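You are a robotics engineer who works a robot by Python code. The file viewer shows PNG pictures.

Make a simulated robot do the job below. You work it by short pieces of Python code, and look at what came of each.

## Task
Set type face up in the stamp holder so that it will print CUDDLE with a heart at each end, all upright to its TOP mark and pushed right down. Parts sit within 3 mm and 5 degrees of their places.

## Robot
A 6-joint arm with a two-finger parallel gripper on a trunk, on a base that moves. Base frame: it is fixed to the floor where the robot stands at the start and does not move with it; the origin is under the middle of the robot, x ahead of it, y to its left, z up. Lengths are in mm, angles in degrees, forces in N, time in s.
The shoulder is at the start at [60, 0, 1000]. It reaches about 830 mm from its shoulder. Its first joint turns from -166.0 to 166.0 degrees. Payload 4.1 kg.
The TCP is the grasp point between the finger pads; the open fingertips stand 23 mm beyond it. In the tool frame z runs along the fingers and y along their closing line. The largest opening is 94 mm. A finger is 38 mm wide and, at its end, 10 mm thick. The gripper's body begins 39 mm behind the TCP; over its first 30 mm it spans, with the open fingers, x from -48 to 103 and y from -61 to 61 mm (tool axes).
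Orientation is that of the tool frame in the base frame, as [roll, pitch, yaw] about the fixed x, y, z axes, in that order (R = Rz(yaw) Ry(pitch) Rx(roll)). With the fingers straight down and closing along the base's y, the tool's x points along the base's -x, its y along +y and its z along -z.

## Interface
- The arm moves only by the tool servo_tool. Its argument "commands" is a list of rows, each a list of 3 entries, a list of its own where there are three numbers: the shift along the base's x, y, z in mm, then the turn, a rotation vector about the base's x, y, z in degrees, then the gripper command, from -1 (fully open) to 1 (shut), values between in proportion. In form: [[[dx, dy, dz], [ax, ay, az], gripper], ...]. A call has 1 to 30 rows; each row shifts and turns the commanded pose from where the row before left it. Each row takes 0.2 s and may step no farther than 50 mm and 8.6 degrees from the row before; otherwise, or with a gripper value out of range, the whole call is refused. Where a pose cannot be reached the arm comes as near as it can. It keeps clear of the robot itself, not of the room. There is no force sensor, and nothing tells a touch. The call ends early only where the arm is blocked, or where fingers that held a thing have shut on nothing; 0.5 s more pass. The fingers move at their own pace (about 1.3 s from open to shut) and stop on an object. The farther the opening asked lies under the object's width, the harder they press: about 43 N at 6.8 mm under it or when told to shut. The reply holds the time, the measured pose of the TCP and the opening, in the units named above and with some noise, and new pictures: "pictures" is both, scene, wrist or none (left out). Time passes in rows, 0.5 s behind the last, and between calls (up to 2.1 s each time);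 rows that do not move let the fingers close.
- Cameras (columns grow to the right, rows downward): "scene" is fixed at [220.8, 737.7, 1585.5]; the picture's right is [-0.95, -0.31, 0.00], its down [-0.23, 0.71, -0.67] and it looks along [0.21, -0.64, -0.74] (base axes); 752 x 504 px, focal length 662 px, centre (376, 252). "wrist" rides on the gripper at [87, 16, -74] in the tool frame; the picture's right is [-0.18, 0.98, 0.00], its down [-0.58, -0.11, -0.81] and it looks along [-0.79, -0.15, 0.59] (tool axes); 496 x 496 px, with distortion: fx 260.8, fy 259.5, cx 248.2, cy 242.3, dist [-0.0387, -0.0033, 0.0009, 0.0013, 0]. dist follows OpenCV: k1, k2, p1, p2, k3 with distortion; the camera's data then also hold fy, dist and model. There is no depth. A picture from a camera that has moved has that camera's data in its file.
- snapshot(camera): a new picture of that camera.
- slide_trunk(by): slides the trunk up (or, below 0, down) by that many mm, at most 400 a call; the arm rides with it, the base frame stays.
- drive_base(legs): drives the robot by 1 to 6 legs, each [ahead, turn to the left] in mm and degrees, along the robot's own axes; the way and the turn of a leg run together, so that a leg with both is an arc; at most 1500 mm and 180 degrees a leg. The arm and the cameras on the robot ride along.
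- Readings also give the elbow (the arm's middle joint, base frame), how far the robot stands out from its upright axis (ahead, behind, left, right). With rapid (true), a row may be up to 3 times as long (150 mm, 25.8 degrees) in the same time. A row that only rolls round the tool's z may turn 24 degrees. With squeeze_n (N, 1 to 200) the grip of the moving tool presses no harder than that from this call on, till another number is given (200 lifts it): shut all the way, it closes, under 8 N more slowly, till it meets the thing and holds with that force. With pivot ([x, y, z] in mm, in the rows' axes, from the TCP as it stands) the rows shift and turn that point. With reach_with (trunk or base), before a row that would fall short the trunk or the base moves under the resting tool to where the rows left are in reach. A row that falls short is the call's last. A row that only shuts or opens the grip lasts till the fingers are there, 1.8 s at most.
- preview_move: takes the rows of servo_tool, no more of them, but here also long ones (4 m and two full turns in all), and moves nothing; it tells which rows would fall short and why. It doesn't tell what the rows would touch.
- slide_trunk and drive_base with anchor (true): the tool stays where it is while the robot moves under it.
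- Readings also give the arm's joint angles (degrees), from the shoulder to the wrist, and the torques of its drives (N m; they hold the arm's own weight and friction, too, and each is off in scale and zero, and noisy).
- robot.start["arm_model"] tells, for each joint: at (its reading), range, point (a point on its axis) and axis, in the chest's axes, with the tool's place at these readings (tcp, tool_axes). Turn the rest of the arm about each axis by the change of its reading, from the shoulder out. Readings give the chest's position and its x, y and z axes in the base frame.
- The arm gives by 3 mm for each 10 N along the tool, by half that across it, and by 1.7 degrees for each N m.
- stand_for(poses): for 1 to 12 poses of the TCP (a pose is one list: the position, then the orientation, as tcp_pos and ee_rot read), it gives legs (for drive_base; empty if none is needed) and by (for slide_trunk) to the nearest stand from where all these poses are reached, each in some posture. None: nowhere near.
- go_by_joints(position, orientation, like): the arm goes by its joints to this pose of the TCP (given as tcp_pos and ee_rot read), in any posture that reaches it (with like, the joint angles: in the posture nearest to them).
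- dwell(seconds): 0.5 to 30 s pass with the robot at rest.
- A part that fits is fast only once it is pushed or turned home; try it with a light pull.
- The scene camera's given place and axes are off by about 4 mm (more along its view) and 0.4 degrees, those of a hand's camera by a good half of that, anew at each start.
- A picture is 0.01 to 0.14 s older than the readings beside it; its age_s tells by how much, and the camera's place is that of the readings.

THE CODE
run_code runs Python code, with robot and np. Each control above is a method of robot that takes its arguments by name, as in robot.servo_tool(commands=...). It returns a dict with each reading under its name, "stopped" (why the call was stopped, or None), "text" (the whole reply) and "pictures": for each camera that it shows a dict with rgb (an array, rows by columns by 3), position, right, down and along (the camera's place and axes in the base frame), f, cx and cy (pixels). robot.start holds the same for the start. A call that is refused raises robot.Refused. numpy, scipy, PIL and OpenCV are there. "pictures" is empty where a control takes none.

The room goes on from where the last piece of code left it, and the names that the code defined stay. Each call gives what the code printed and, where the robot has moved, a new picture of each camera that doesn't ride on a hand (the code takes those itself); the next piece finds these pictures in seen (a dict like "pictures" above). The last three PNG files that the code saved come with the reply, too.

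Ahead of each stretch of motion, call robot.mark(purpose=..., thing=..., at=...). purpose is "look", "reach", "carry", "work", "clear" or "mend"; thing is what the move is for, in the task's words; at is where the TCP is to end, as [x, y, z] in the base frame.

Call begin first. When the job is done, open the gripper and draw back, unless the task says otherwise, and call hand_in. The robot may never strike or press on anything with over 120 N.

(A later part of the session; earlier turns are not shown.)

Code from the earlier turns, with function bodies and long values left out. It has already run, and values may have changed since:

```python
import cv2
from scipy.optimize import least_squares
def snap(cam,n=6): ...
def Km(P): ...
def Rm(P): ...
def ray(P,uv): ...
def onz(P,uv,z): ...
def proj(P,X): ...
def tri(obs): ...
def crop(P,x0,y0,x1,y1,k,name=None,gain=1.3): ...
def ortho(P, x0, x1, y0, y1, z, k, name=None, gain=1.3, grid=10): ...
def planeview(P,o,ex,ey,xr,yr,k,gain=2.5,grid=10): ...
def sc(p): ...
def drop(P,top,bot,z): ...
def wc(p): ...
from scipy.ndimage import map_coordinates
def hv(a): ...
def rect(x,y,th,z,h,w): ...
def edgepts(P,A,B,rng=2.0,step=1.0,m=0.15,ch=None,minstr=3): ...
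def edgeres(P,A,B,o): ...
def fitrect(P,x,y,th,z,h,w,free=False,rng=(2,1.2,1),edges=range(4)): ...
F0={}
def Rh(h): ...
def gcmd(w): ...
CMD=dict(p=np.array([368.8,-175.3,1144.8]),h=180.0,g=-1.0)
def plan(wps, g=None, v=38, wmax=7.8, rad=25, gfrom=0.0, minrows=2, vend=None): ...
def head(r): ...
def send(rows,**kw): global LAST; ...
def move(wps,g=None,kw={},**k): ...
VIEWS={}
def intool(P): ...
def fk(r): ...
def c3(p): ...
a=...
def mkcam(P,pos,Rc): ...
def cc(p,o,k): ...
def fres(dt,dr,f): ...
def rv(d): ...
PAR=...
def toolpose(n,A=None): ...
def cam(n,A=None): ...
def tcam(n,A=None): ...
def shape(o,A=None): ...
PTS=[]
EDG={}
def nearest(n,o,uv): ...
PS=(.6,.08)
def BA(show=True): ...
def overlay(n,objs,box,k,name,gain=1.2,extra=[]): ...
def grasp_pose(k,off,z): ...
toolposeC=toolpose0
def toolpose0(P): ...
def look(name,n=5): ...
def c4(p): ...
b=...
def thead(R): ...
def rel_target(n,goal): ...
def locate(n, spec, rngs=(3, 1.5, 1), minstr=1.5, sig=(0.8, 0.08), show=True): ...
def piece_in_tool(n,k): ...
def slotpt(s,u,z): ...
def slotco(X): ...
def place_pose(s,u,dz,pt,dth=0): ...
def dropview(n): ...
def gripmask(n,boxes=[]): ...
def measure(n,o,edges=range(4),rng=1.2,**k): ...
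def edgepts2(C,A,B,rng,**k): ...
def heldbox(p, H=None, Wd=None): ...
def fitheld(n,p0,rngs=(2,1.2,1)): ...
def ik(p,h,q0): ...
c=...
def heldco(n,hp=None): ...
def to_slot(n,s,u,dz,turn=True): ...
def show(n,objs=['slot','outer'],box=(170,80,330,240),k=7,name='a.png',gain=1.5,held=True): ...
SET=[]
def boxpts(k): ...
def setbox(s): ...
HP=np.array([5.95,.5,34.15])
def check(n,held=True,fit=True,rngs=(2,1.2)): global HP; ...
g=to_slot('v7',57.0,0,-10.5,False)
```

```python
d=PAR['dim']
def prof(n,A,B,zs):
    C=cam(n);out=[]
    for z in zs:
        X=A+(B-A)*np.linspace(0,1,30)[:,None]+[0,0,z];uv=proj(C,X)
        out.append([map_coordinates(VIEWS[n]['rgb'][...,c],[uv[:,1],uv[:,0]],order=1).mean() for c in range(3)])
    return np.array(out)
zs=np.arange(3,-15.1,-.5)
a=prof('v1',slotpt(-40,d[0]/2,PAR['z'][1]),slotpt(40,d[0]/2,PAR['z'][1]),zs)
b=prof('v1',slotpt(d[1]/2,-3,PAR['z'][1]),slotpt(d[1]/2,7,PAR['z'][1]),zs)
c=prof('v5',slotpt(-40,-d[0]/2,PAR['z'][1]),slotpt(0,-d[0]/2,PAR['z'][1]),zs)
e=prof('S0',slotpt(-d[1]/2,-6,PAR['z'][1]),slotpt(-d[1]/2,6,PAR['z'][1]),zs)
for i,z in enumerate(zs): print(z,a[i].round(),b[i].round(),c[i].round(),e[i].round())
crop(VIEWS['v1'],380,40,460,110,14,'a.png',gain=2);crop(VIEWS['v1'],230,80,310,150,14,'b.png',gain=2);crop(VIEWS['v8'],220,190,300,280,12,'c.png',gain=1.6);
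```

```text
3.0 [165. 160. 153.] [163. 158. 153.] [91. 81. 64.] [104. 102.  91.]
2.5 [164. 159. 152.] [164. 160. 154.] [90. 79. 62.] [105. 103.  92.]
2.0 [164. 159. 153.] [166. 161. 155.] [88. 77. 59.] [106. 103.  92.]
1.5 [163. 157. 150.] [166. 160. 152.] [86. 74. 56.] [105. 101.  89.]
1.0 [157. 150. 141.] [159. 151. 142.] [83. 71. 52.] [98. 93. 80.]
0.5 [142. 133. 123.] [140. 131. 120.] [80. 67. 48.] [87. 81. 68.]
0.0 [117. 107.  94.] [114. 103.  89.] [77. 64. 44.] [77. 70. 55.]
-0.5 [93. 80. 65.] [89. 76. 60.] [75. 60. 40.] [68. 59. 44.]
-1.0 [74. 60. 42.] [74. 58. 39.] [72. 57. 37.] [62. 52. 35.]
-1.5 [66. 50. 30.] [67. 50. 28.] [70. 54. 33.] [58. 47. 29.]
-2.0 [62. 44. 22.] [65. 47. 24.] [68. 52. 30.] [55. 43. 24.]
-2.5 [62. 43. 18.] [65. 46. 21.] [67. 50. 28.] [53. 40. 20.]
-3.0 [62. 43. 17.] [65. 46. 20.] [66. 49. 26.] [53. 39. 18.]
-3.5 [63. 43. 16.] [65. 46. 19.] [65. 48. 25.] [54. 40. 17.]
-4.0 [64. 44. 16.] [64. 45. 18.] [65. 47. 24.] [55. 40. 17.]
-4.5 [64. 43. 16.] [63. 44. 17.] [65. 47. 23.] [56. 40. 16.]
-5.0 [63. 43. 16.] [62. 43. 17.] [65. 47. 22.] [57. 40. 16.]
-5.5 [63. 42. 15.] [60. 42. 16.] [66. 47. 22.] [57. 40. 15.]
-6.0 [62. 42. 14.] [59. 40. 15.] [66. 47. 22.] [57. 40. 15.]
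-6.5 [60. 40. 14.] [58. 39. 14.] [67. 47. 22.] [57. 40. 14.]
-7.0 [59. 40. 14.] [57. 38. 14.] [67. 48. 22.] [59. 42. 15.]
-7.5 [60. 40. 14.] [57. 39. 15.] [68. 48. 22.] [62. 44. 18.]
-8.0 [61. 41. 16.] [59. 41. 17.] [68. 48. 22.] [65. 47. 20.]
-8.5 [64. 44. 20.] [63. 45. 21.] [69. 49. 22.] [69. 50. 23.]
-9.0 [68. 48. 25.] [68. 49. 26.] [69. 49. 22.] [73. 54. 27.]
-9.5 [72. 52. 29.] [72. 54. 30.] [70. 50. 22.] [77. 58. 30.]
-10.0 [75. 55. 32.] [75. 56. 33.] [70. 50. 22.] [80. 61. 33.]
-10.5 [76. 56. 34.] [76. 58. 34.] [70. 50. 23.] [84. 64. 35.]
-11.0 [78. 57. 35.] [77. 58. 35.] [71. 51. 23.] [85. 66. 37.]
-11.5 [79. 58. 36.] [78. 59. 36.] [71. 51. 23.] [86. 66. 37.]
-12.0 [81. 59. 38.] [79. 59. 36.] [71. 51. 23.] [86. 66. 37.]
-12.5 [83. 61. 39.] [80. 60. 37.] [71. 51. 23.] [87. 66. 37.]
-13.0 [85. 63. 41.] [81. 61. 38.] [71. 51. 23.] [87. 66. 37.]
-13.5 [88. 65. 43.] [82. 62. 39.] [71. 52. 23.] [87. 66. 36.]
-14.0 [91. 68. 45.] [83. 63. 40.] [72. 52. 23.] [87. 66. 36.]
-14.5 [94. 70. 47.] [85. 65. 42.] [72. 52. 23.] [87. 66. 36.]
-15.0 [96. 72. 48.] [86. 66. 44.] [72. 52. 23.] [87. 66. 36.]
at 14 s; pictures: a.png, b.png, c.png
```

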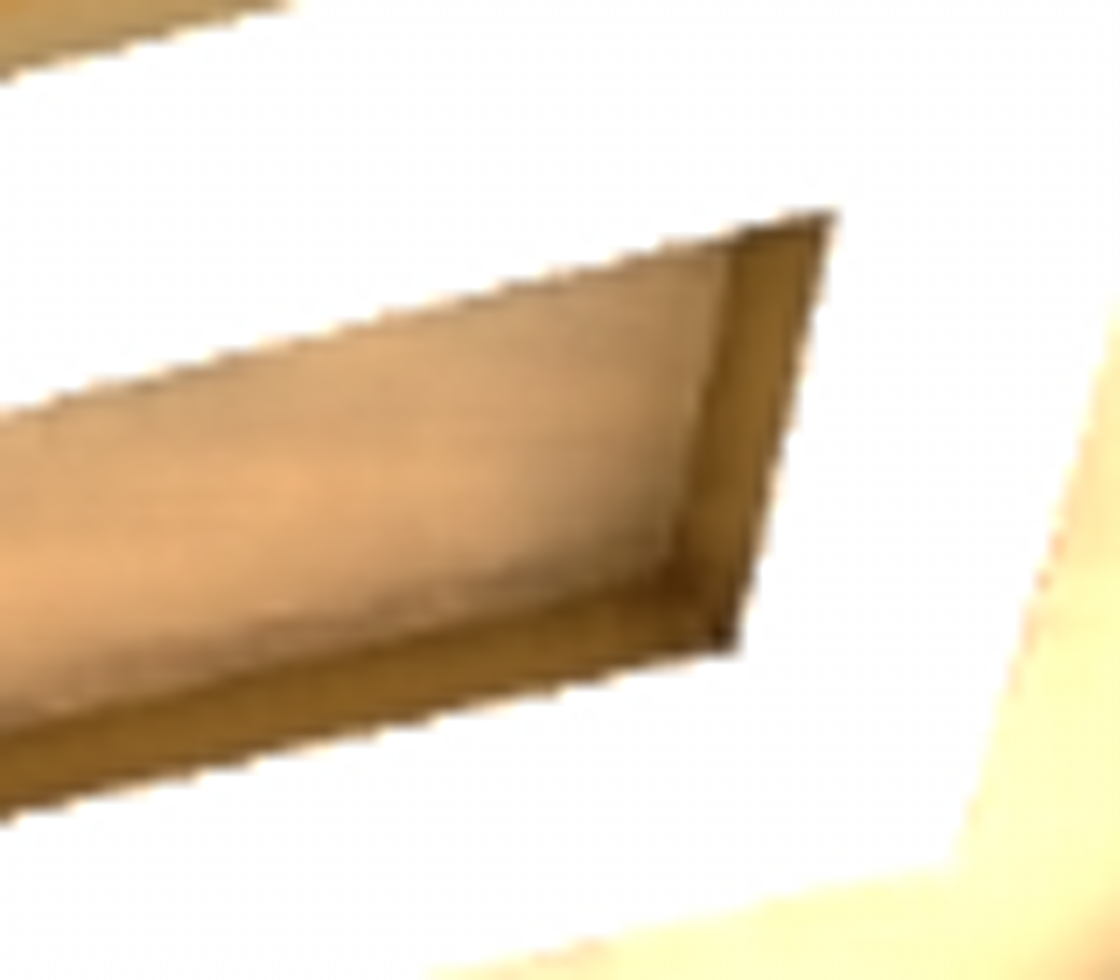

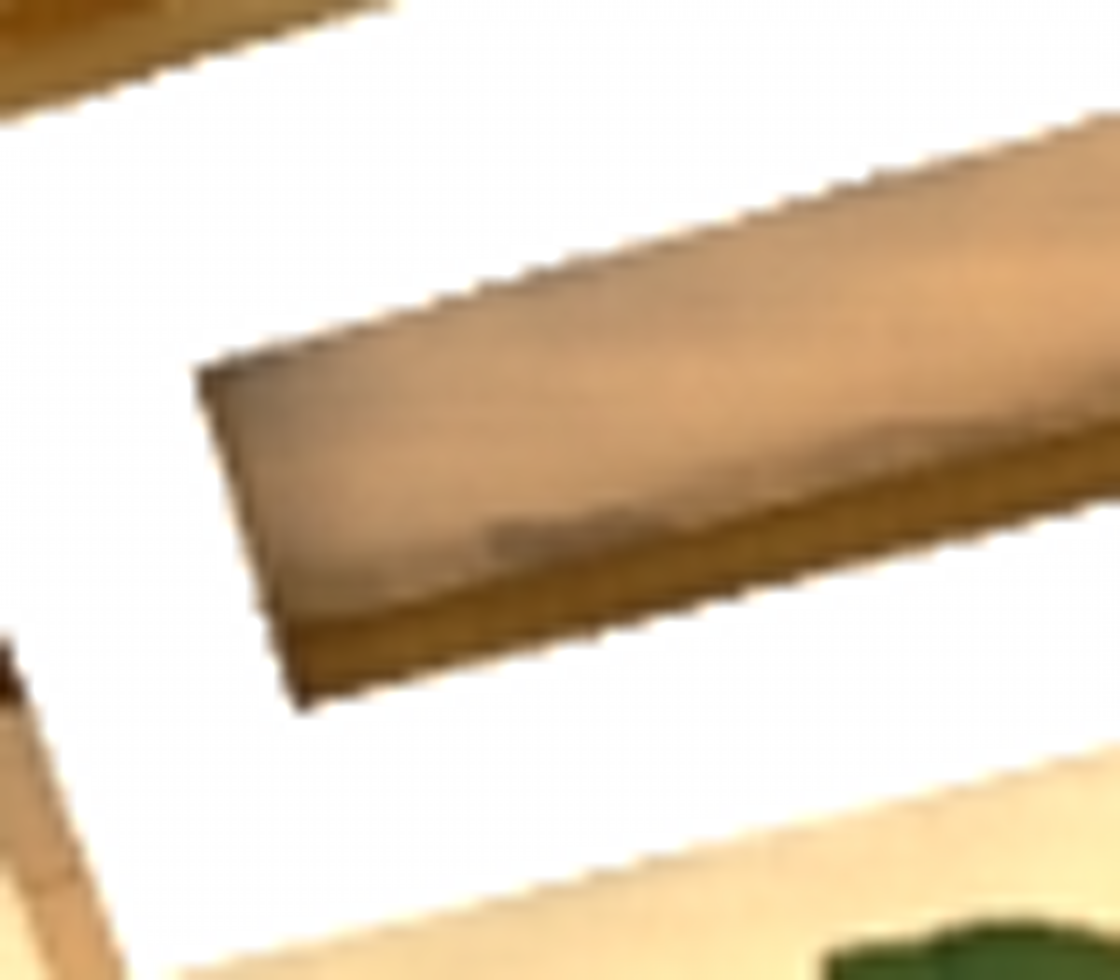

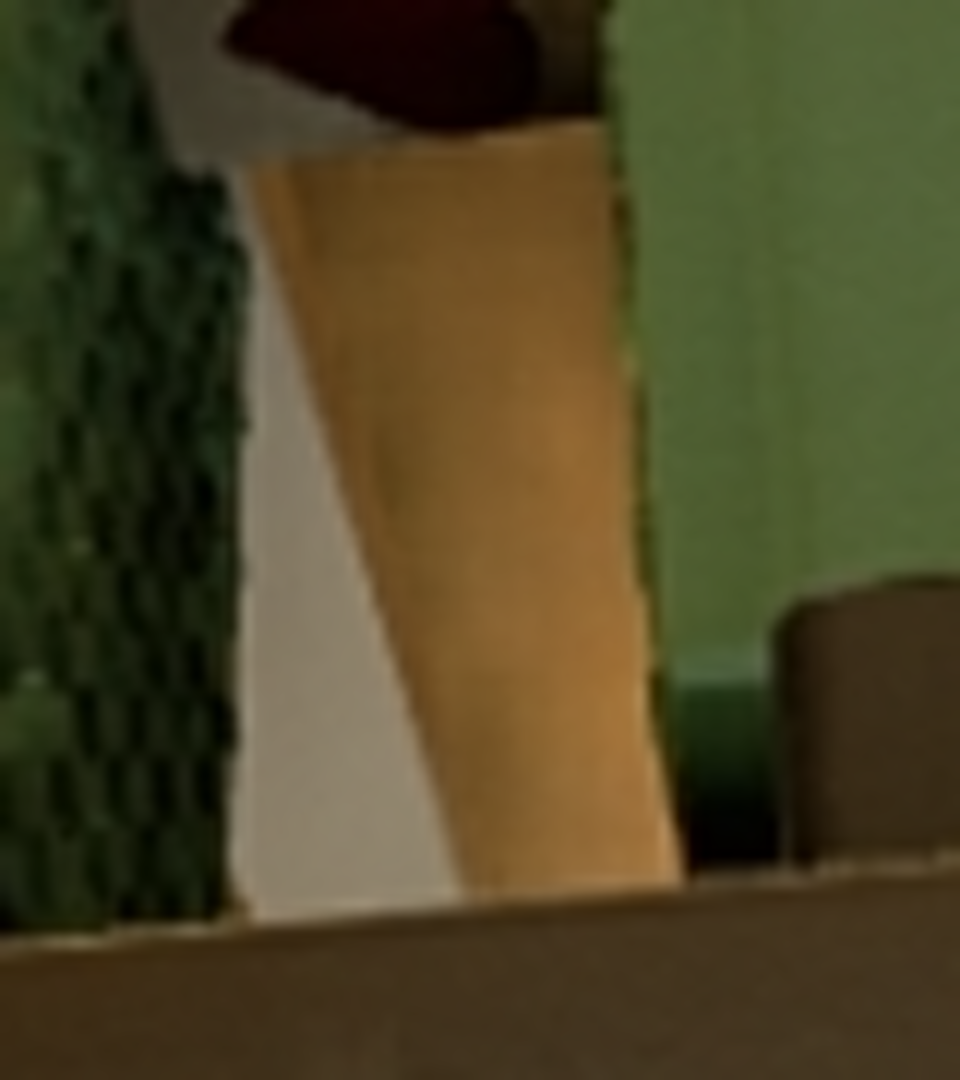

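```python
PAR['z'][2]=8.9
move([(*(CMD['p']+[0,0,-5]),CMD['h'])],v=3)
check('v9',fit=False);show('v9')
def shiftimg(a,b,box):
    x0,y0,x1,y1=box;A=VIEWS[a]['rgb'].mean(2).astype(np.float32);B=VIEWS[b]['rgb'].mean(2).astype(np.float32)
    M=np.array([[1,0,x0],[0,1,y0]],np.float32);c,M=cv2.findTransformECC(A[y0:y1,x0:x1],B,M,cv2.MOTION_TRANSLATION,(3,100,1e-6),None,1);return c,M[:,2]-[x0,y0]
print(shiftimg('v6','v9',(237,178,268,203)),shiftimg('v8','v9',(237,178,268,203)))
```

```text
t 14.7 cmd [370.56 242.71 911.72] 113.38 tcp [370.8, 242.1, 920.8] [179.6, -0.2, 113.3] h 113.30 w 18.5 stop None 
   q [-37.9, 15.0, 0.0, 116.1, 0.1, 48.4, 104.6] tq [-1.44, -4.09, -0.4, 0.04, 0.15, 0.81, 0.02] chest [-0.9, -1.3, 1000.0]
v9 d [0.27 0.11 0.39 0.01 0.01 0.04] rms 0.26 tcp [371.28 242.14 921.51] fk-cmd [ 0.46 -0.69  9.4 ]
piece in slot coords [57.4   0.1  -6.88] dyaw -0.23 tilt [0.21 0.46]
(0.9949799758462138, array([0.07, 0.09])) (0.9988483783448739, array([0.02, 0.02]))
at 15 s; pictures: scene, a.png
```

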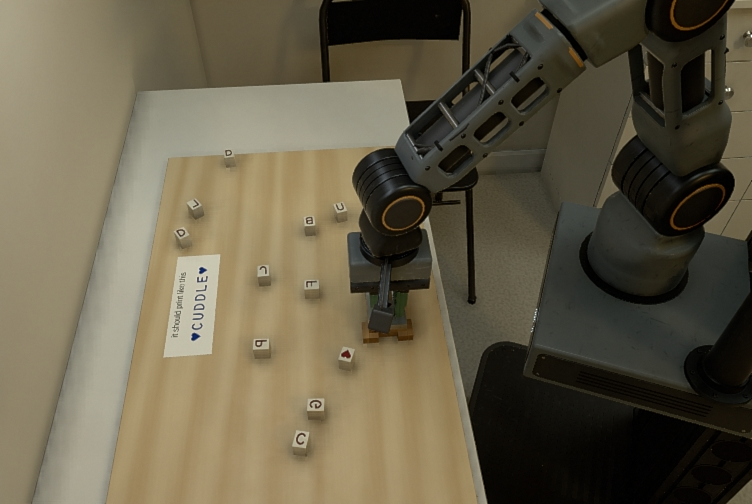

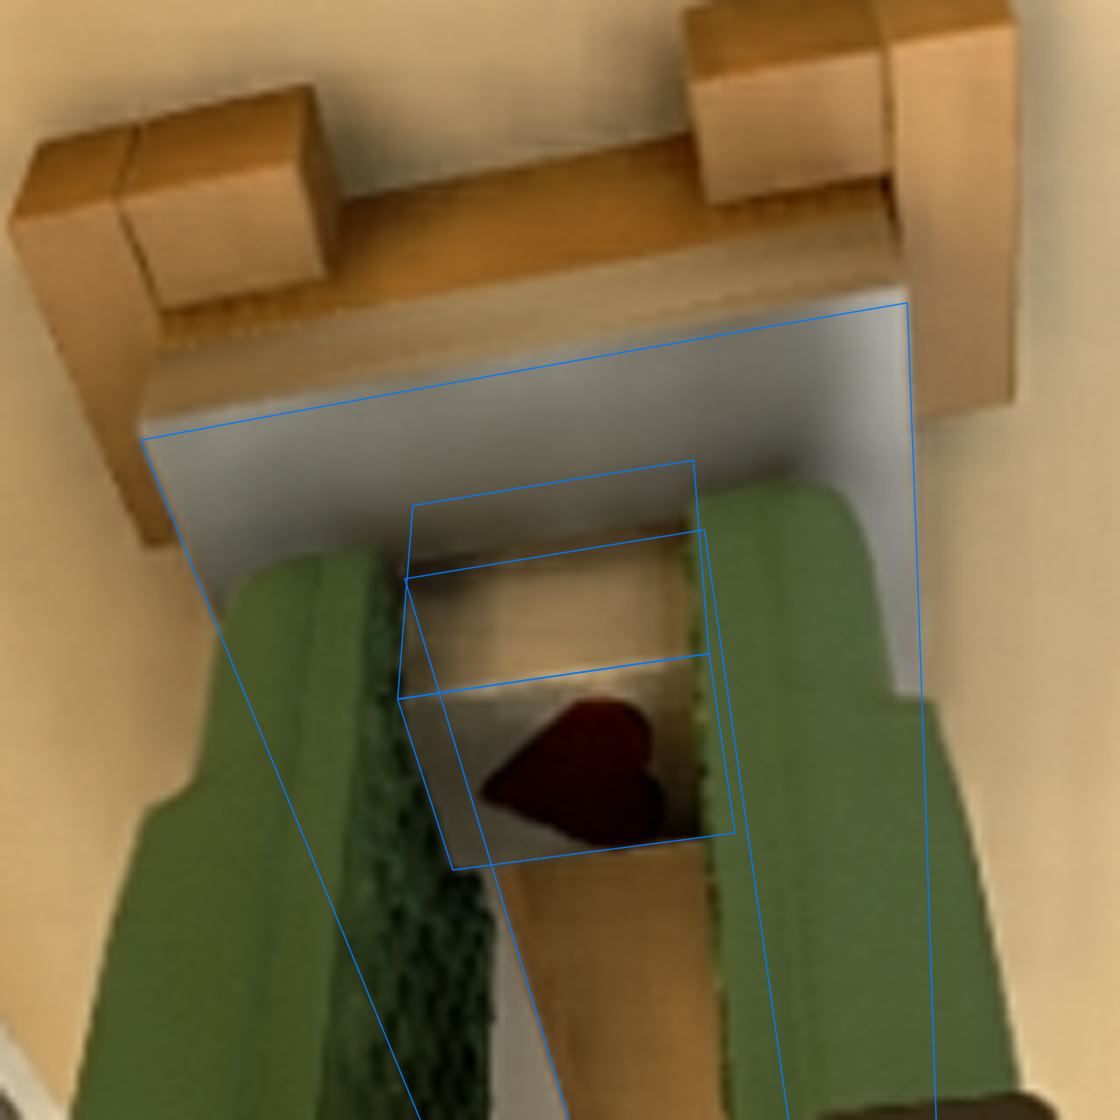

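```python
print(shiftimg('v4','v5',(237,178,268,203)))
PAR['vv9'][:]=PAR['vv8'];locate('v9',[('outer',[0,1,3]),('slot',[1,3])],rngs=(3,2,1.2),sig=(1.5,.1))
zs=np.arange(1,-29,-.5);zt=PAR['z'][1]
a=prof('v1',slotpt(-40,-d[2]/2,zt),slotpt(40,-d[2]/2,zt),zs)
b=prof('v5',slotpt(d[3]/2,-6,zt),slotpt(d[3]/2,6,zt),zs)
c=prof('v8',slotpt(d[3]/2,-6,zt),slotpt(d[3]/2,6,zt),zs)
e=prof('S0',slotpt(d[3]/2,-6,zt),slotpt(d[3]/2,6,zt),zs)
for i,z in enumerate(zs): print(z,a[i].round(),b[i].round(),c[i].round(),e[i].round())
for n in['v2','v3','v4','v5','v6','v7','v8','v9']: print(n,toolpose0(VIEWS[n])[0],toolposeC(VIEWS[n])[0],VIEWS[n]['tcp'],toolpose(n)[0],VIEWS[n]['cmd'][0])
```

```text
(0.859375349476247, array([-0.15, -0.45]))
v9 d [ 0.68 -0.83  0.41  0.01  0.01  0.04] rms 0.24 tcp [371.7  241.19 921.52] fk-cmd [ 0.46 -0.69  9.4 ]
1.0 [171. 165. 156.] [108. 102.  89.] [88. 84. 72.] [116. 112.  97.]
0.5 [156. 148. 138.] [109. 101.  85.] [91. 84. 69.] [113. 108.  92.]
0.0 [135. 126. 113.] [105.  94.  76.] [94. 84. 65.] [110. 103.  86.]
-0.5 [115. 104.  89.] [100.  87.  65.] [97. 83. 61.] [105.  98.  79.]
-1.0 [99. 87. 69.] [99. 83. 58.] [99. 83. 58.] [102.  93.  73.]
-1.5 [89. 76. 56.] [99. 81. 55.] [100.  82.  55.] [98. 88. 67.]
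-2.0 [86. 71. 49.] [100.  81.  53.] [100.  82.  54.] [96. 85. 62.]
-2.5 [85. 70. 46.] [100.  81.  53.] [100.  81.  53.] [95. 83. 59.]
-3.0 [86. 70. 45.] [101.  82.  53.] [99. 81. 52.] [95. 82. 57.]
-3.5 [88. 71. 45.] [101.  82.  53.] [100.  81.  53.] [96. 82. 56.]
-4.0 [89. 71. 45.] [102.  83.  54.] [100.  81.  53.] [96. 82. 55.]
-4.5 [90. 72. 45.] [102.  84.  55.] [100.  82.  53.] [97. 82. 54.]
-5.0 [90. 72. 45.] [103.  84.  55.] [101.  82.  54.] [98. 82. 54.]
-5.5 [91. 72. 44.] [104.  85.  56.] [101.  83.  55.] [98. 82. 54.]
-6.0 [91. 72. 44.] [105.  85.  56.] [102.  83.  55.] [99. 82. 54.]
-6.5 [92. 72. 43.] [105.  86.  56.] [102.  84.  55.] [100.  82.  53.]
-7.0 [92. 72. 42.] [106.  86.  56.] [103.  84.  55.] [100.  81.  51.]
-7.5 [93. 71. 40.] [107.  86.  55.] [103.  83.  54.] [99. 79. 48.]
-8.0 [93. 70. 38.] [107.  84.  52.] [104.  83.  52.] [98. 77. 45.]
-8.5 [92. 68. 35.] [104.  79.  45.] [103.  79.  46.] [96. 73. 42.]
-9.0 [91. 65. 31.] [100.  72.  36.] [99. 72. 37.] [93. 69. 37.]
-9.5 [90. 63. 28.] [95. 65. 28.] [96. 66. 29.] [90. 66. 32.]
-10.0 [90. 62. 25.] [94. 62. 23.] [95. 62. 23.] [88. 62. 28.]
-10.5 [90. 61. 23.] [94. 61. 21.] [95. 61. 21.] [86. 59. 24.]
-11.0 [90. 60. 21.] [95. 61. 20.] [96. 61. 20.] [85. 58. 21.]
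-11.5 [91. 60. 20.] [96. 61. 20.] [96. 61. 20.] [85. 57. 19.]
-12.0 [91. 60. 20.] [96. 61. 19.] [96. 61. 19.] [85. 56. 18.]
-12.5 [91. 60. 19.] [96. 61. 19.] [96. 61. 19.] [85. 55. 17.]
-13.0 [91. 59. 19.] [95. 60. 19.] [95. 60. 19.] [85. 55. 16.]
-13.5 [91. 59. 18.] [95. 60. 19.] [95. 60. 19.] [85. 55. 15.]
-14.0 [90. 59. 18.] [94. 60. 19.] [94. 60. 19.] [85. 55. 16.]
-14.5 [90. 59. 18.] [94. 60. 19.] [94. 60. 19.] [86. 56. 16.]
-15.0 [89. 58. 18.] [93. 59. 19.] [93. 60. 19.] [86. 56. 16.]
-15.5 [88. 58. 17.] [92. 59. 19.] [92. 59. 18.] [85. 55. 16.]
-16.0 [88. 57. 17.] [91. 58. 19.] [91. 58. 18.] [84. 54. 15.]
-16.5 [87. 57. 17.] [90. 58. 18.] [90. 57. 18.] [82. 53. 14.]
-17.0 [86. 56. 16.] [89. 57. 18.] [89. 57. 17.] [80. 52. 13.]
-17.5 [85. 55. 16.] [87. 56. 17.] [88. 56. 17.] [79. 50. 12.]
-18.0 [84. 55. 15.] [85. 54. 16.] [86. 55. 16.] [78. 50. 12.]
-18.5 [84. 54. 15.] [83. 53. 15.] [84. 53. 15.] [77. 49. 11.]
-19.0 [83. 54. 15.] [82. 52. 14.] [82. 52. 15.] [76. 48. 11.]
-19.5 [82. 53. 15.] [80. 51. 14.] [80. 51. 14.] [75. 48. 11.]
-20.0 [82. 53. 15.] [79. 50. 14.] [78. 49. 13.] [74. 47. 11.]
-20.5 [81. 52. 15.] [78. 49. 14.] [76. 48. 12.] [73. 47. 12.]
-21.0 [80. 52. 15.] [77. 49. 13.] [75. 46. 11.] [73. 47. 12.]
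-21.5 [79. 52. 15.] [76. 48. 13.] [73. 45. 11.] [72. 47. 13.]
-22.0 [78. 51. 15.] [74. 47. 13.] [72. 44. 11.] [71. 47. 14.]
-22.5 [78. 51. 15.] [72. 46. 13.] [70. 43. 11.] [71. 48. 16.]
-23.0 [77. 51. 16.] [71. 45. 13.] [68. 42. 11.] [72. 50. 18.]
-23.5 [76. 51. 17.] [70. 46. 16.] [67. 42. 12.] [73. 51. 21.]
-24.0 [76. 52. 19.] [73. 50. 22.] [69. 46. 17.] [75. 55. 26.]
-24.5 [77. 53. 22.] [80. 58. 31.] [74. 53. 25.] [79. 60. 32.]
-25.0 [78. 55. 24.] [87. 67. 41.] [82. 62. 36.] [84. 66. 38.]
-25.5 [78. 57. 27.] [92. 74. 49.] [88. 70. 44.] [89. 72. 45.]
-26.0 [79. 58. 29.] [94. 77. 53.] [90. 73. 49.] [94. 78. 51.]
-26.5 [79. 59. 30.] [95. 78. 54.] [91. 74. 50.] [96. 81. 55.]
-27.0 [79. 59. 31.] [94. 78. 54.] [91. 74. 51.] [97. 83. 57.]
-27.5 [79. 59. 32.] [94. 78. 54.] [91. 75. 51.] [97. 83. 58.]
-28.0 [79. 60. 33.] [94. 78. 54.] [91. 75. 51.] [97. 83. 58.]
-28.5 [79. 60. 33.] [95. 79. 55.] [93. 76. 52.] [98. 84. 59.]
v2 [524.  210.9 927.3] [524.73 213.06 926.14] [525.7 212.2 927.2] [524.21 210.89 927.22] [523.09 213.49 928.  ]
v3 [521.53 216.34 905.73] [521.42 216.81 904.73] [521.8 217.3 904.5] [521.51 216.61 905.06] [521.29 217.65 904.83]
v4 [521.53 216.34 905.73] [521.32 216.91 904.73] [521.7 217.4 904.5] [521.53 216.34 905.73] [521.29 217.65 904.83]
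v5 [374.36 238.51 935.17] [374.77 239.3  934.55] [373.9 240.  935.9] [374.51 238.28 935.29] [372.93 239.92 933.71]
v6 [371.74 239.67 929.63] [373.92 240.23 928.99] [370.9 241.5 929.7] [372.37 239.21 929.8 ] [371.07 241.09 928.03]
v7 [370.84 240.72 922.77] [371.71 240.96 923.  ] [371.3 241.9 921.8] [372.03 240.69 923.27] [371.13 241.53 922.07]
v8 [371.34 241.98 921.39] [372.12 242.56 920.84] [371.  242.1 920.9] [371.8  241.24 921.65] [370.56 242.71 916.72]
v9 [371.02 242.02 921.11] [371.93 241.68 919.8 ] [370.8 242.1 920.8] [371.7  241.19 921.52] [370.56 242.71 911.72]
at 15 s; pictures: none, as the robot has not moved
```

```python
import inspect
def BA(show=True,keys_show=None):
    used={k[0] for k in EDG}|{p[0] for p in PTS}
    for n in used:
        if n[0]!='S': PAR.setdefault('v'+n,np.zeros(6))
    keys=list(PAR);sz=np.cumsum([0]+[len(PAR[k]) for k in keys])
    un=lambda p:{k:p[sz[i]:sz[i+1]] for i,k in enumerate(keys)}
    def res(p):
        A=un(p);C={n:cam(n,A) for n in used};r=[fres(A['wc'][:3],A['wc'][3:],A['f'])/.4,A['wc'][:3]/2.5,A['wc'][3:]/.3,A['sc'][:3]/6,A['sc'][3:]/.45,[(A['f'][2]-19)/.5],(A['z'][2:]-[8.95,20.3])/[.1,.4],[(A['z'][1]-A['z'][0]-24.9)/.05]*3]
        for k in A:
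            if k[0]=='v': r+=[A[k][:3]/PS[0],A[k][3:]/PS[1]]
            if k[0]=='p': r+=[(A[k]-F0[k[1:]])/30]
        for n,o,i,uv in PTS:
            c=shape(o,A);r.append((proj(C[n],c[i] if i>=0 else c.mean(0))[0]-uv)/.7)
        sh={}
        for (n,o,i),e in EDG.items():
            if o not in sh: sh[o]=shape(o,A)
            c=sh[o];r.append(edgeres(C[n],c[i],c[(i+1)%4],e)/(.25*max(1,np.sqrt(len(e)/4))))
        return np.concatenate(r)
    q=least_squares(res,np.concatenate([PAR[k] for k in keys]),loss='soft_l1',f_scale=1.5,x_scale='jac',max_nfev=12)
    PAR.update({k:v.copy() for k,v in un(q.x).items()});sd=un(np.sqrt(np.diag(np.linalg.pinv(q.jac.T@q.jac))))
    if show:
        print('rms',np.sqrt(np.mean(q.fun**2)))
        for k in keys: print(k,PAR[k],'+-',sd[k])
dropview('v9');dropview('v7');PAR['z'][0]=PAR['z'][1]-24.9
BA();print(piece_in_tool('v3','H1'))
SET=[56.4]
ZG=PAR['z'][0]+34.5
robot.mark(purpose='clear',thing='heart type piece',at=[*CMD['p'][:2],950])
send([[[0,0,4.5],[0,0,0],1.0],[[0,0,3.5],[0,0,0],1.0],[[0,0,0],[0,0,0],gcmd(32)]])
g=grasp_pose('E',13,924)
robot.mark(purpose='reach',thing='E type piece',at=[g[0],g[1],ZG])
move([(*CMD['p'][:2],958,CMD['h']),(g[0],g[1],952,g[3]),g],rad=18)
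P=look('e1')
overlay('e1',['E','_E','U','_U','slot','outer'],(100,0,400,280),4,'a.png');
S=snap('scene',8);VIEWS['S1']=S;overlay('S1',['slot'],(350,270,420,350),12,'b.png',extra=[setbox(56.4)[4:]-[0,0,.9]]);
```

```text
rms 0.5156970534225223
wc [-0.48 -1.98 -2.02  0.17 -0.1  -0.17] +- [0.3  0.19 0.36 0.07 0.1  0.09]
sc [ 7.39  2.99 -7.52 -0.05  0.64  0.23] +- [2.17 1.53 2.69 0.12 0.15 0.11]
f [  0.93 -28.05  18.4 ] +- [0.12 0.23 0.12]
z [869.17 894.07   8.95  21.31] +- [0.45 0.45 0.1  0.16]
hold [392.19 195.53  23.47] +- [0.31 0.3  0.1 ]
dim [ 20.41 128.69  47.91 155.8   19.53  15.37] +- [0.09 0.31 0.13 0.36 0.06 0.05]
pD1 [707.03  24.03 122.52] +- [0.94 0.96 2.14]
pL [702.36 146.12 -34.7 ] +- [0.85 0.76 1.47]
pD2 [690.   205.17 144.47] +- [0.81 0.69 1.42]
pB [526.66 124.42 117.55] +- [0.52 0.53 1.8 ]
pU [494.03  82.81 -51.83] +- [0.47 0.45 1.  ]
pE [450.99  78.83  20.46] +- [0.43 0.43 0.76]
pJ [550.04 232.2  116.82] +- [0.5  0.43 1.  ]
pH1 [517.12 212.75 114.34] +- [0.43 0.34 0.45]
pF [479.1  233.39  22.59] +- [0.37 0.32 0.27]
pP [502.57 341.85  23.03] +- [0.46 0.46 0.83]
pH2 [396.96 322.09  93.09] +- [0.36 0.38 0.91]
pG [407.29 398.42  19.6 ] +- [0.46 0.51 1.15]
pC [406.87 443.36  99.23] +- [0.52 0.6  1.07]
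vv1 [-0.03 -0.27  0.62 -0.09 -0.   -0.03] +- [0.34 0.39 0.4  0.08 0.07 0.06]
vv0 [-0.85  0.16  0.13  0.04  0.01  0.04] +- [0.71 0.55 0.55 0.07 0.07 0.08]
vv2 [ 0.16  0.07 -0.21  0.02 -0.03  0.03] +- [0.33 0.35 0.35 0.07 0.08 0.07]
vv3 [-0.09  0.35 -0.86  0.02 -0.   -0.06] +- [0.33 0.36 0.37 0.08 0.08 0.09]
vv5 [-0.07  0.11  0.03  0.    0.01  0.05] +- [0.29 0.34 0.33 0.08 0.08 0.07]
vv6 [ 0.4  -0.11  0.07  0.    0.    0.02] +- [0.29 0.34 0.33 0.08 0.08 0.07]
vv8 [ 0.22 -0.37  0.15  0.    0.    0.01] +- [0.29 0.35 0.33 0.08 0.08 0.07]
(array([ 5.49, -1.84, 35.71]), np.float64(0.7467194648041584))
t 16.0 cmd [370.56 242.71 919.72] 113.38 tcp [369.1, 241.8, 920.1] [-179.8, -0.1, 113.3] h 113.30 w 31.7 stop None 
   q [-37.9, 15.0, 0.0, 116.3, 0.2, 48.8, 104.5] tq [-0.01, -10.96, -0.48, -6.62, -0.11, 0.11, -0.01] chest [-0.5, -0.8, 999.8]
t 18.4 cmd [455.53  66.65 924.  ] 110.46 tcp [455.9, 64.7, 924.6] [-179.8, -0.2, 110.6] h 110.60 w 31.7 stop None 
   q [-9.2, 15.7, 0.0, 114.3, 0.2, 50.1, 78.5] tq [0.18, -12.26, -0.44, -6.22, -0.18, 0.01, 0.0] chest [-0.3, -0.7, 999.9]
code9:69: RuntimeWarning: invalid value encountered in cast
  cv2.polylines(im,[np.round(uv*8).astype(np.int32)],False,(0,120,255),1,cv2.LINE_AA,3)
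at 18 s; pictures: scene, a.png, b.png
```

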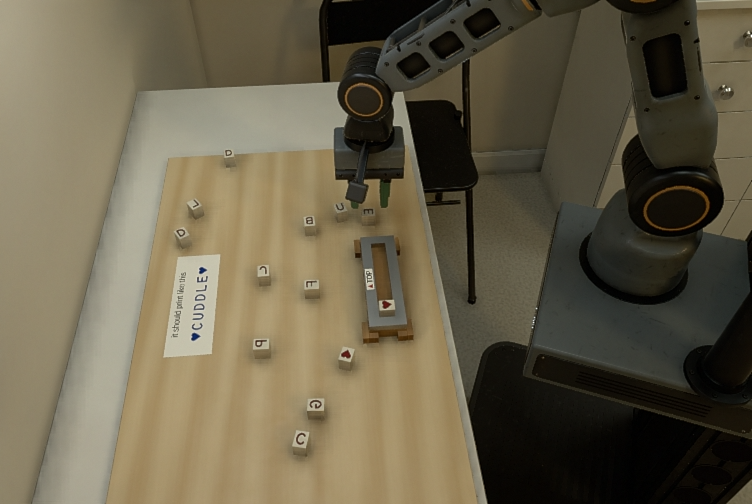

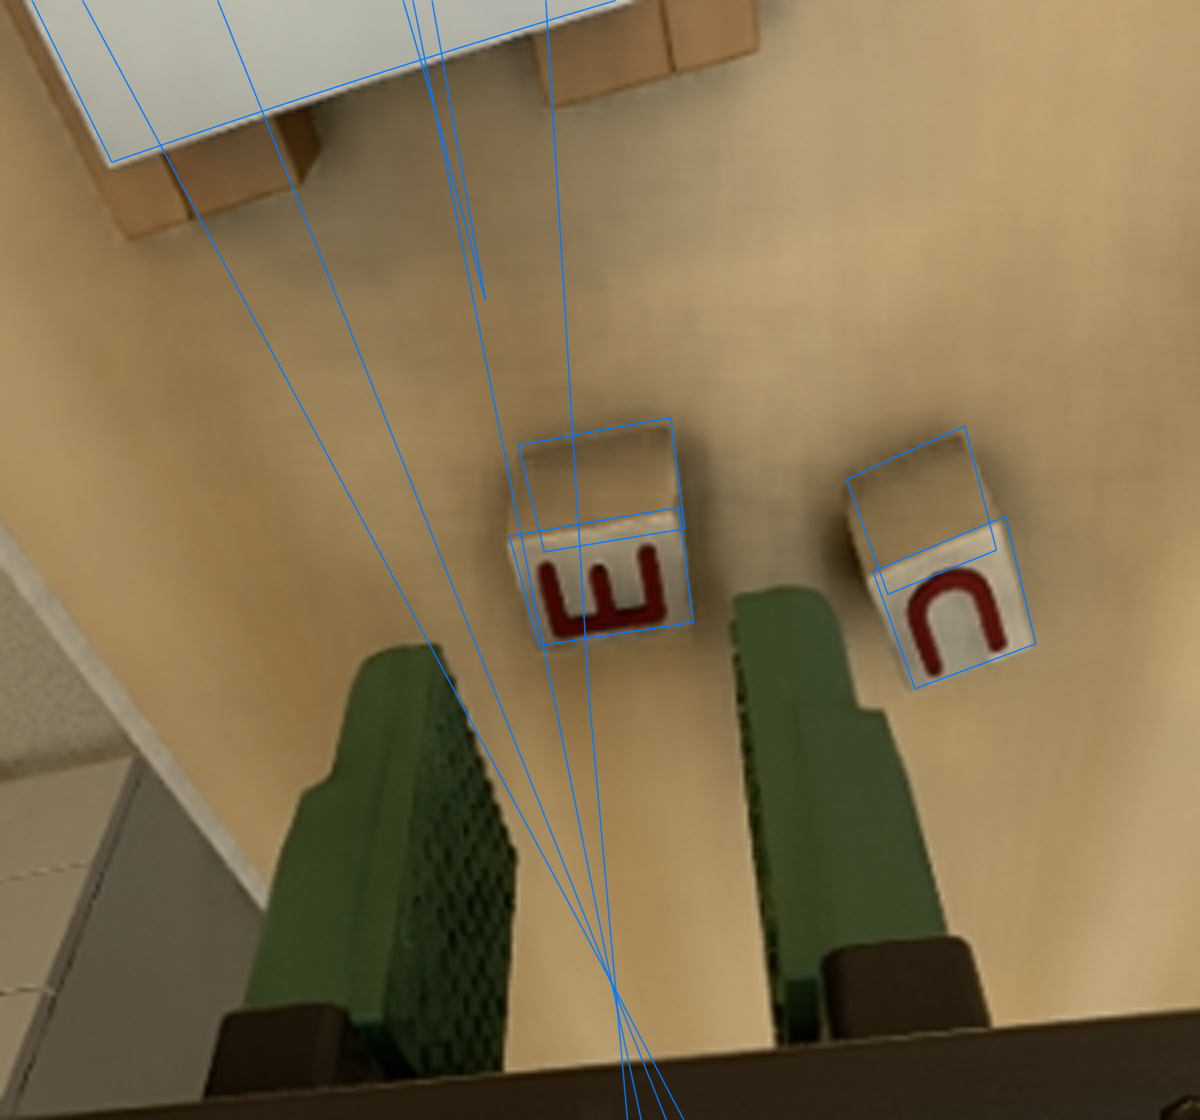

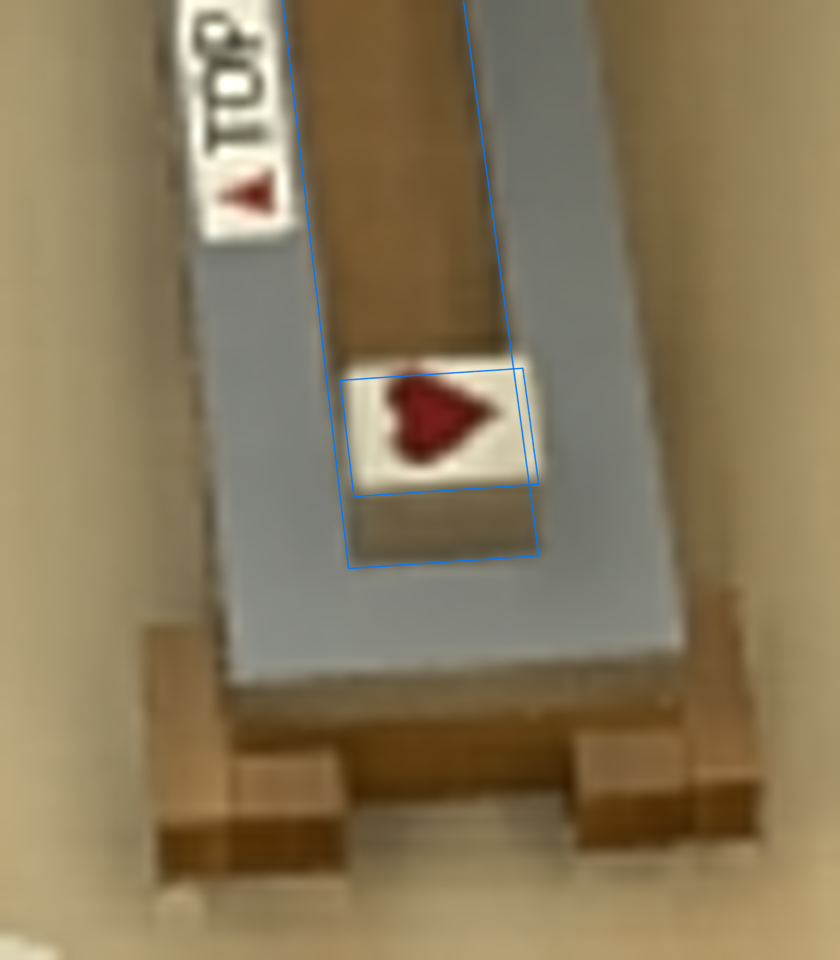

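```python
gripmask('e1')
locate('e1',[('outer',[2]),('E',range(4)),('U',range(4))],rngs=(1.8,1.2,1))
BA(False);print({k:PAR[k] for k in('wc','z','hold','dim','pE','pU','ve1')})
print(piece_in_tool('e1','E'))
C=cam('S1');c=slotpt(55,0,0)
for dz in(12,13,14):
    r=fitrect(C,c[0],c[1],23.5,PAR['z'][1]+dz,19.53,15.37,rng=(1.2,1,.8));print(dz,slotco([*r[0][:2],0]),r)
overlay('e1',['E','_E','U','_U'],(210,90,370,190),9,'a.png');crop(VIEWS['e1'],210,90,370,190,9,'b.png');
```

```text
e1 d [ 0.18  0.51 -0.2   0.04 -0.03  0.02] rms 0.66 tcp [454.81  64.2  924.74] fk-cmd [-0.9  -2.96  0.94]
{'wc': array([-0.39, -1.97, -2.1 ,  0.16, -0.1 , -0.16]), 'z': array([869.24, 894.14,   8.95,  21.32]), 'hold': array([392.15, 195.5 ,  23.46]), 'dim': array([ 20.42, 128.8 ,  47.94, 155.93,  19.6 ,  15.39]), 'pE': array([451.04,  78.72,  21.68]), 'pU': array([493.85,  82.65, -50.95]), 've1': array([ 0.13,  0.28, -0.35,  0.  , -0.03, -0.02])}
(array([14.96,  1.73, 55.39]), np.float64(1.1215513214725945))
12 [  54.88   -0.66 -894.14] (array([369.69, 245.58,  22.98]), np.float64(0.28359253211105134), [10, 6, 9, 6])
13 [  55.64   -0.56 -894.14] (array([369.49, 246.31,  22.96]), np.float64(0.2795237848846694), [10, 6, 9, 6])
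14 [  56.27   -0.45 -894.14] (array([369.33, 246.94,  22.58]), np.float64(0.2262893393798833), [10, 6, 8, 6])
at 18 s; pictures: a.png, b.png
```

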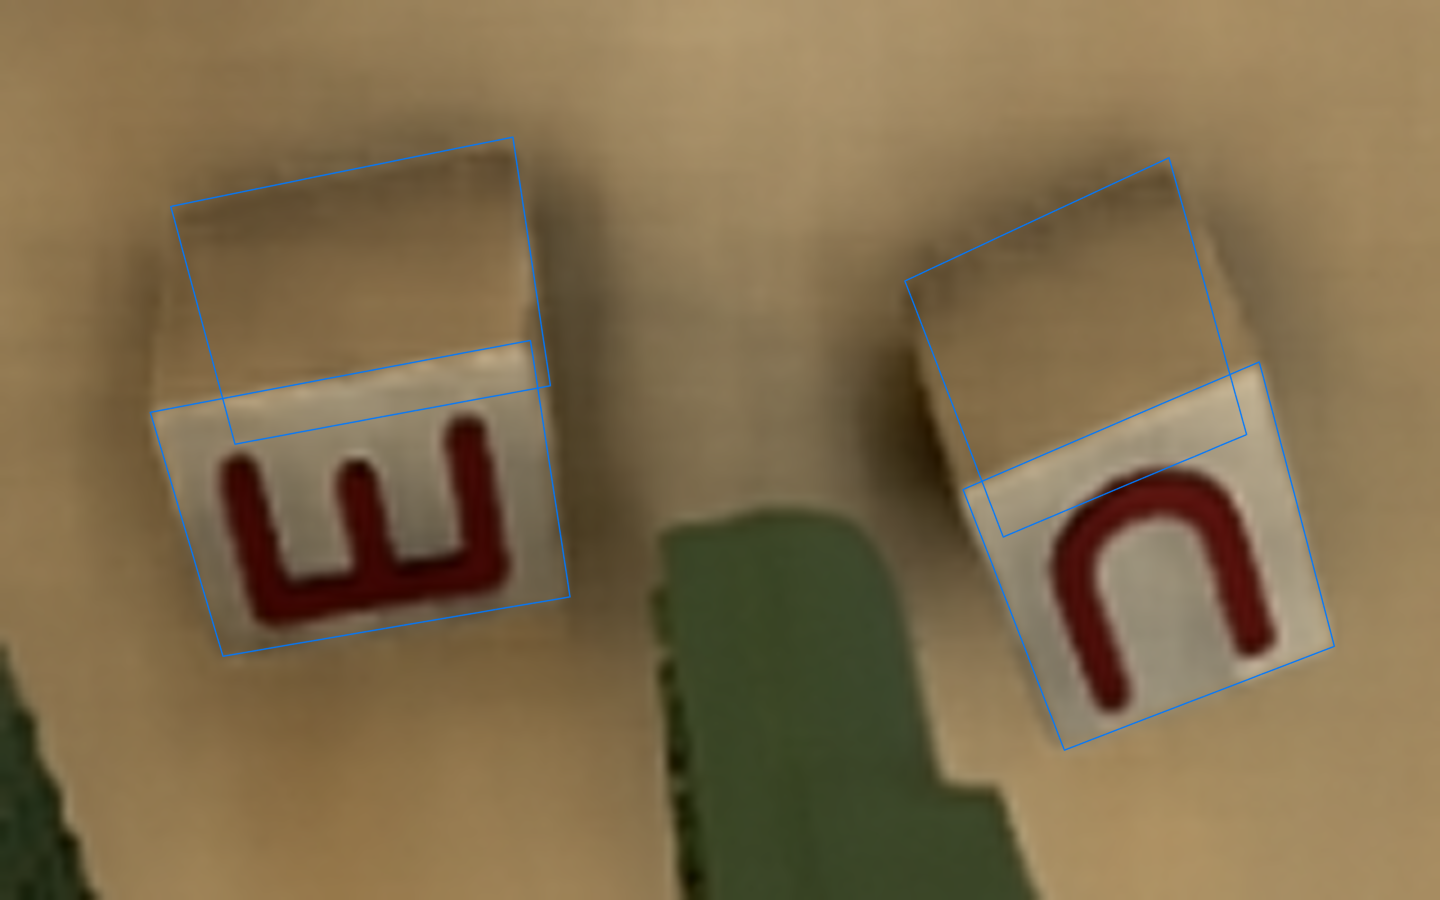

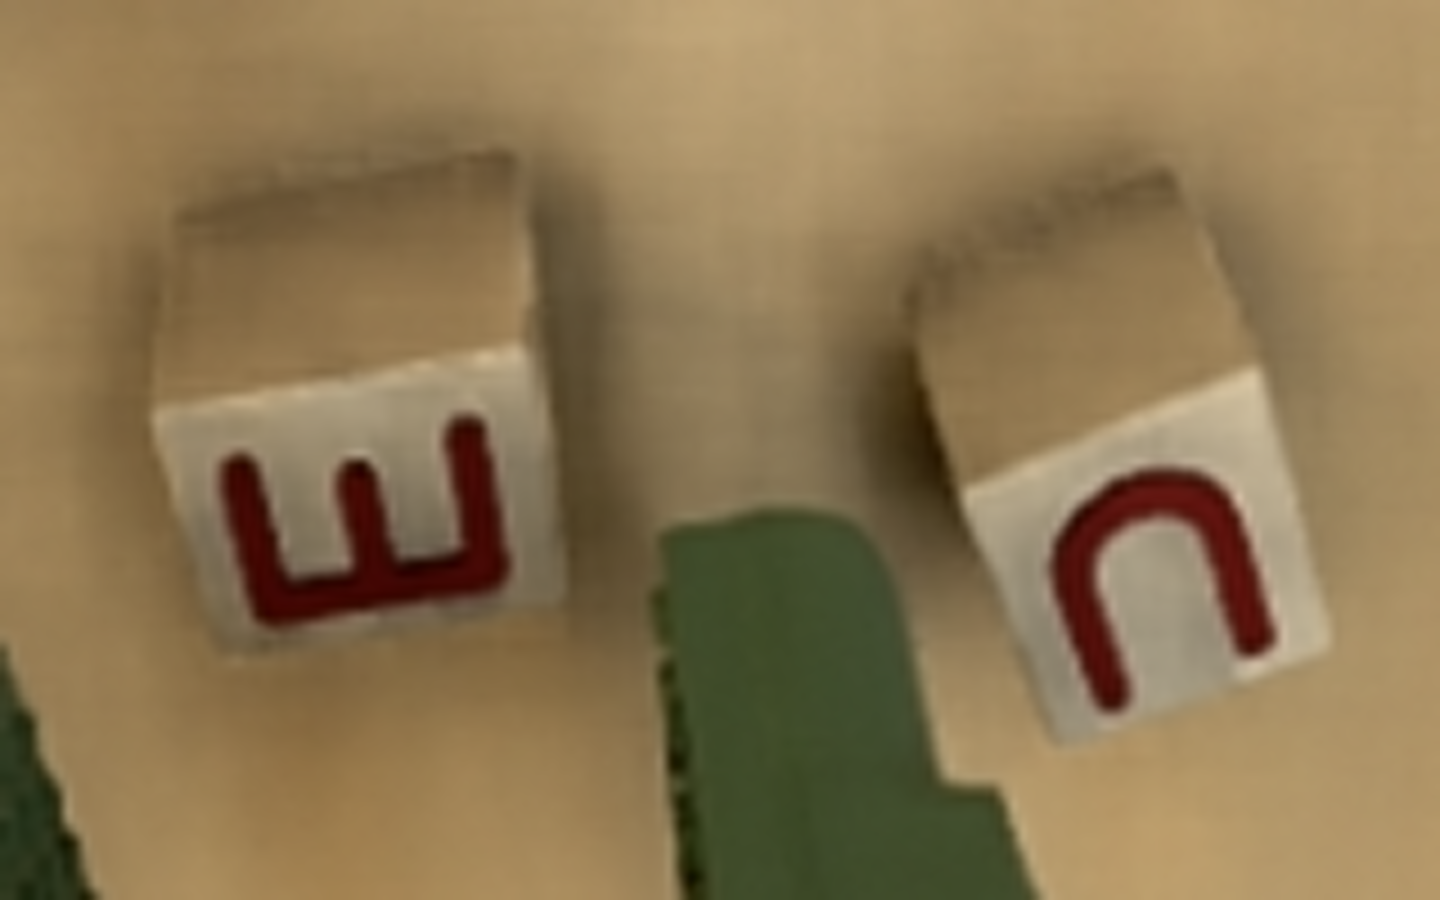

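```python
ZG=PAR['z'][0]+35.3
def setbox(s):
    c=slotpt(s,0,0);return np.vstack([rect(c[0],c[1],PAR['hold'][2],z,19.6,15.5) for z in(PAR['z'][1],PAR['z'][1]+13)])
def descend(k,n0,n1,off=12.8,spec=[]):
    move([rel_target(n0,grasp_pose(k,off,ZG))],v=10)
    look(n1);gripmask(n1);locate(n1,[(k,[0,1,2])]+spec,rngs=(2,1.2,1),sig=(1,.08))
    pt,dth=piece_in_tool(n1,k);print('in tool',pt,dth);return pt
pt=descend('E','e1','e2',spec=[('U',range(4))])
overlay('e2',['E','_E','U','_U'],(170,80,400,240),6,'b.png')
assert 11.3<pt[0]<14.8 and abs(pt[1])<3
send([[[0,0,0],[0,0,0],1.0]]);look('e3')
HP=np.array([pt[0],.5,pt[2]])
def carry(name,s,dz,ztr=955,bias=(0,0,0)):
    g=place_pose(s,0,dz,HP);g=(*(np.array(g[:3])+bias),g[3])
    robot.mark(purpose='carry',thing=name,at=[g[0],g[1],921])
    move([(*CMD['p'][:2],ztr,CMD['h']),(g[0],g[1],ztr,g[3]),g],rad=18)
carry('E type piece',35.5,3.5,ztr=950)
check('e4');show('e4',objs=['slot','outer'],box=(160,50,340,240),k=7)
```

```text
t 19.8 cmd [456.54  69.5  903.95] 111.58 tcp [455.8, 68.9, 903.1] [-180.0, -0.1, 111.6] h 111.60 w 31.7 stop None 
   q [-9.8, 18.3, 0.0, 115.0, 0.1, 46.8, 78.2] tq [-0.28, -11.98, -0.43, -6.34, -0.1, 0.1, 0.01] chest [-0.4, -0.8, 999.8]
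e2 d [ 0.2   0.18 -0.45 -0.09  0.09  0.13] rms 0.79 tcp [455.88  68.05 902.79] fk-cmd [-0.86 -1.63 -0.71]
in tool [11.67 -0.45 33.56] 0.014171094617438484
t 20.5 cmd [456.54  69.5  903.95] 111.58 tcp [456.0, 69.7, 903.5] [-180.0, -0.1, 111.6] h 111.60 w 18.7 stop None 
   q [-9.9, 18.2, 0.0, 115.0, 0.2, 46.8, 78.2] tq [-0.1, -11.73, -0.44, -5.85, -0.11, 0.11, -0.01] chest [-0.5, -0.8, 999.9]
t 22.8 cmd [382.21 217.16 931.2 ] 113.46 tcp [379.5, 216.1, 931.4] [180.0, 0.2, 113.6] h 113.60 w 18.7 stop None 
   q [-34.1, 12.7, 0.0, 117.0, -0.3, 50.2, 100.7] tq [0.11, -11.33, -0.46, -6.65, -0.09, 0.13, -0.02] chest [-0.5, -0.8, 999.9]
e4 d [0.41 0.34 0.14 0.   0.   0.04] rms 0.15 tcp [380.41 215.7  932.41] fk-cmd [-2.2  -1.8   1.06]
held [ 9.87 -0.34 36.75] rms 1.35 [28, 11, 25]
piece in slot coords [32.95 -3.    1.49] dyaw 0.17 tilt [-0.2   0.14]
at 23 s; pictures: scene, b.png, a.png
```

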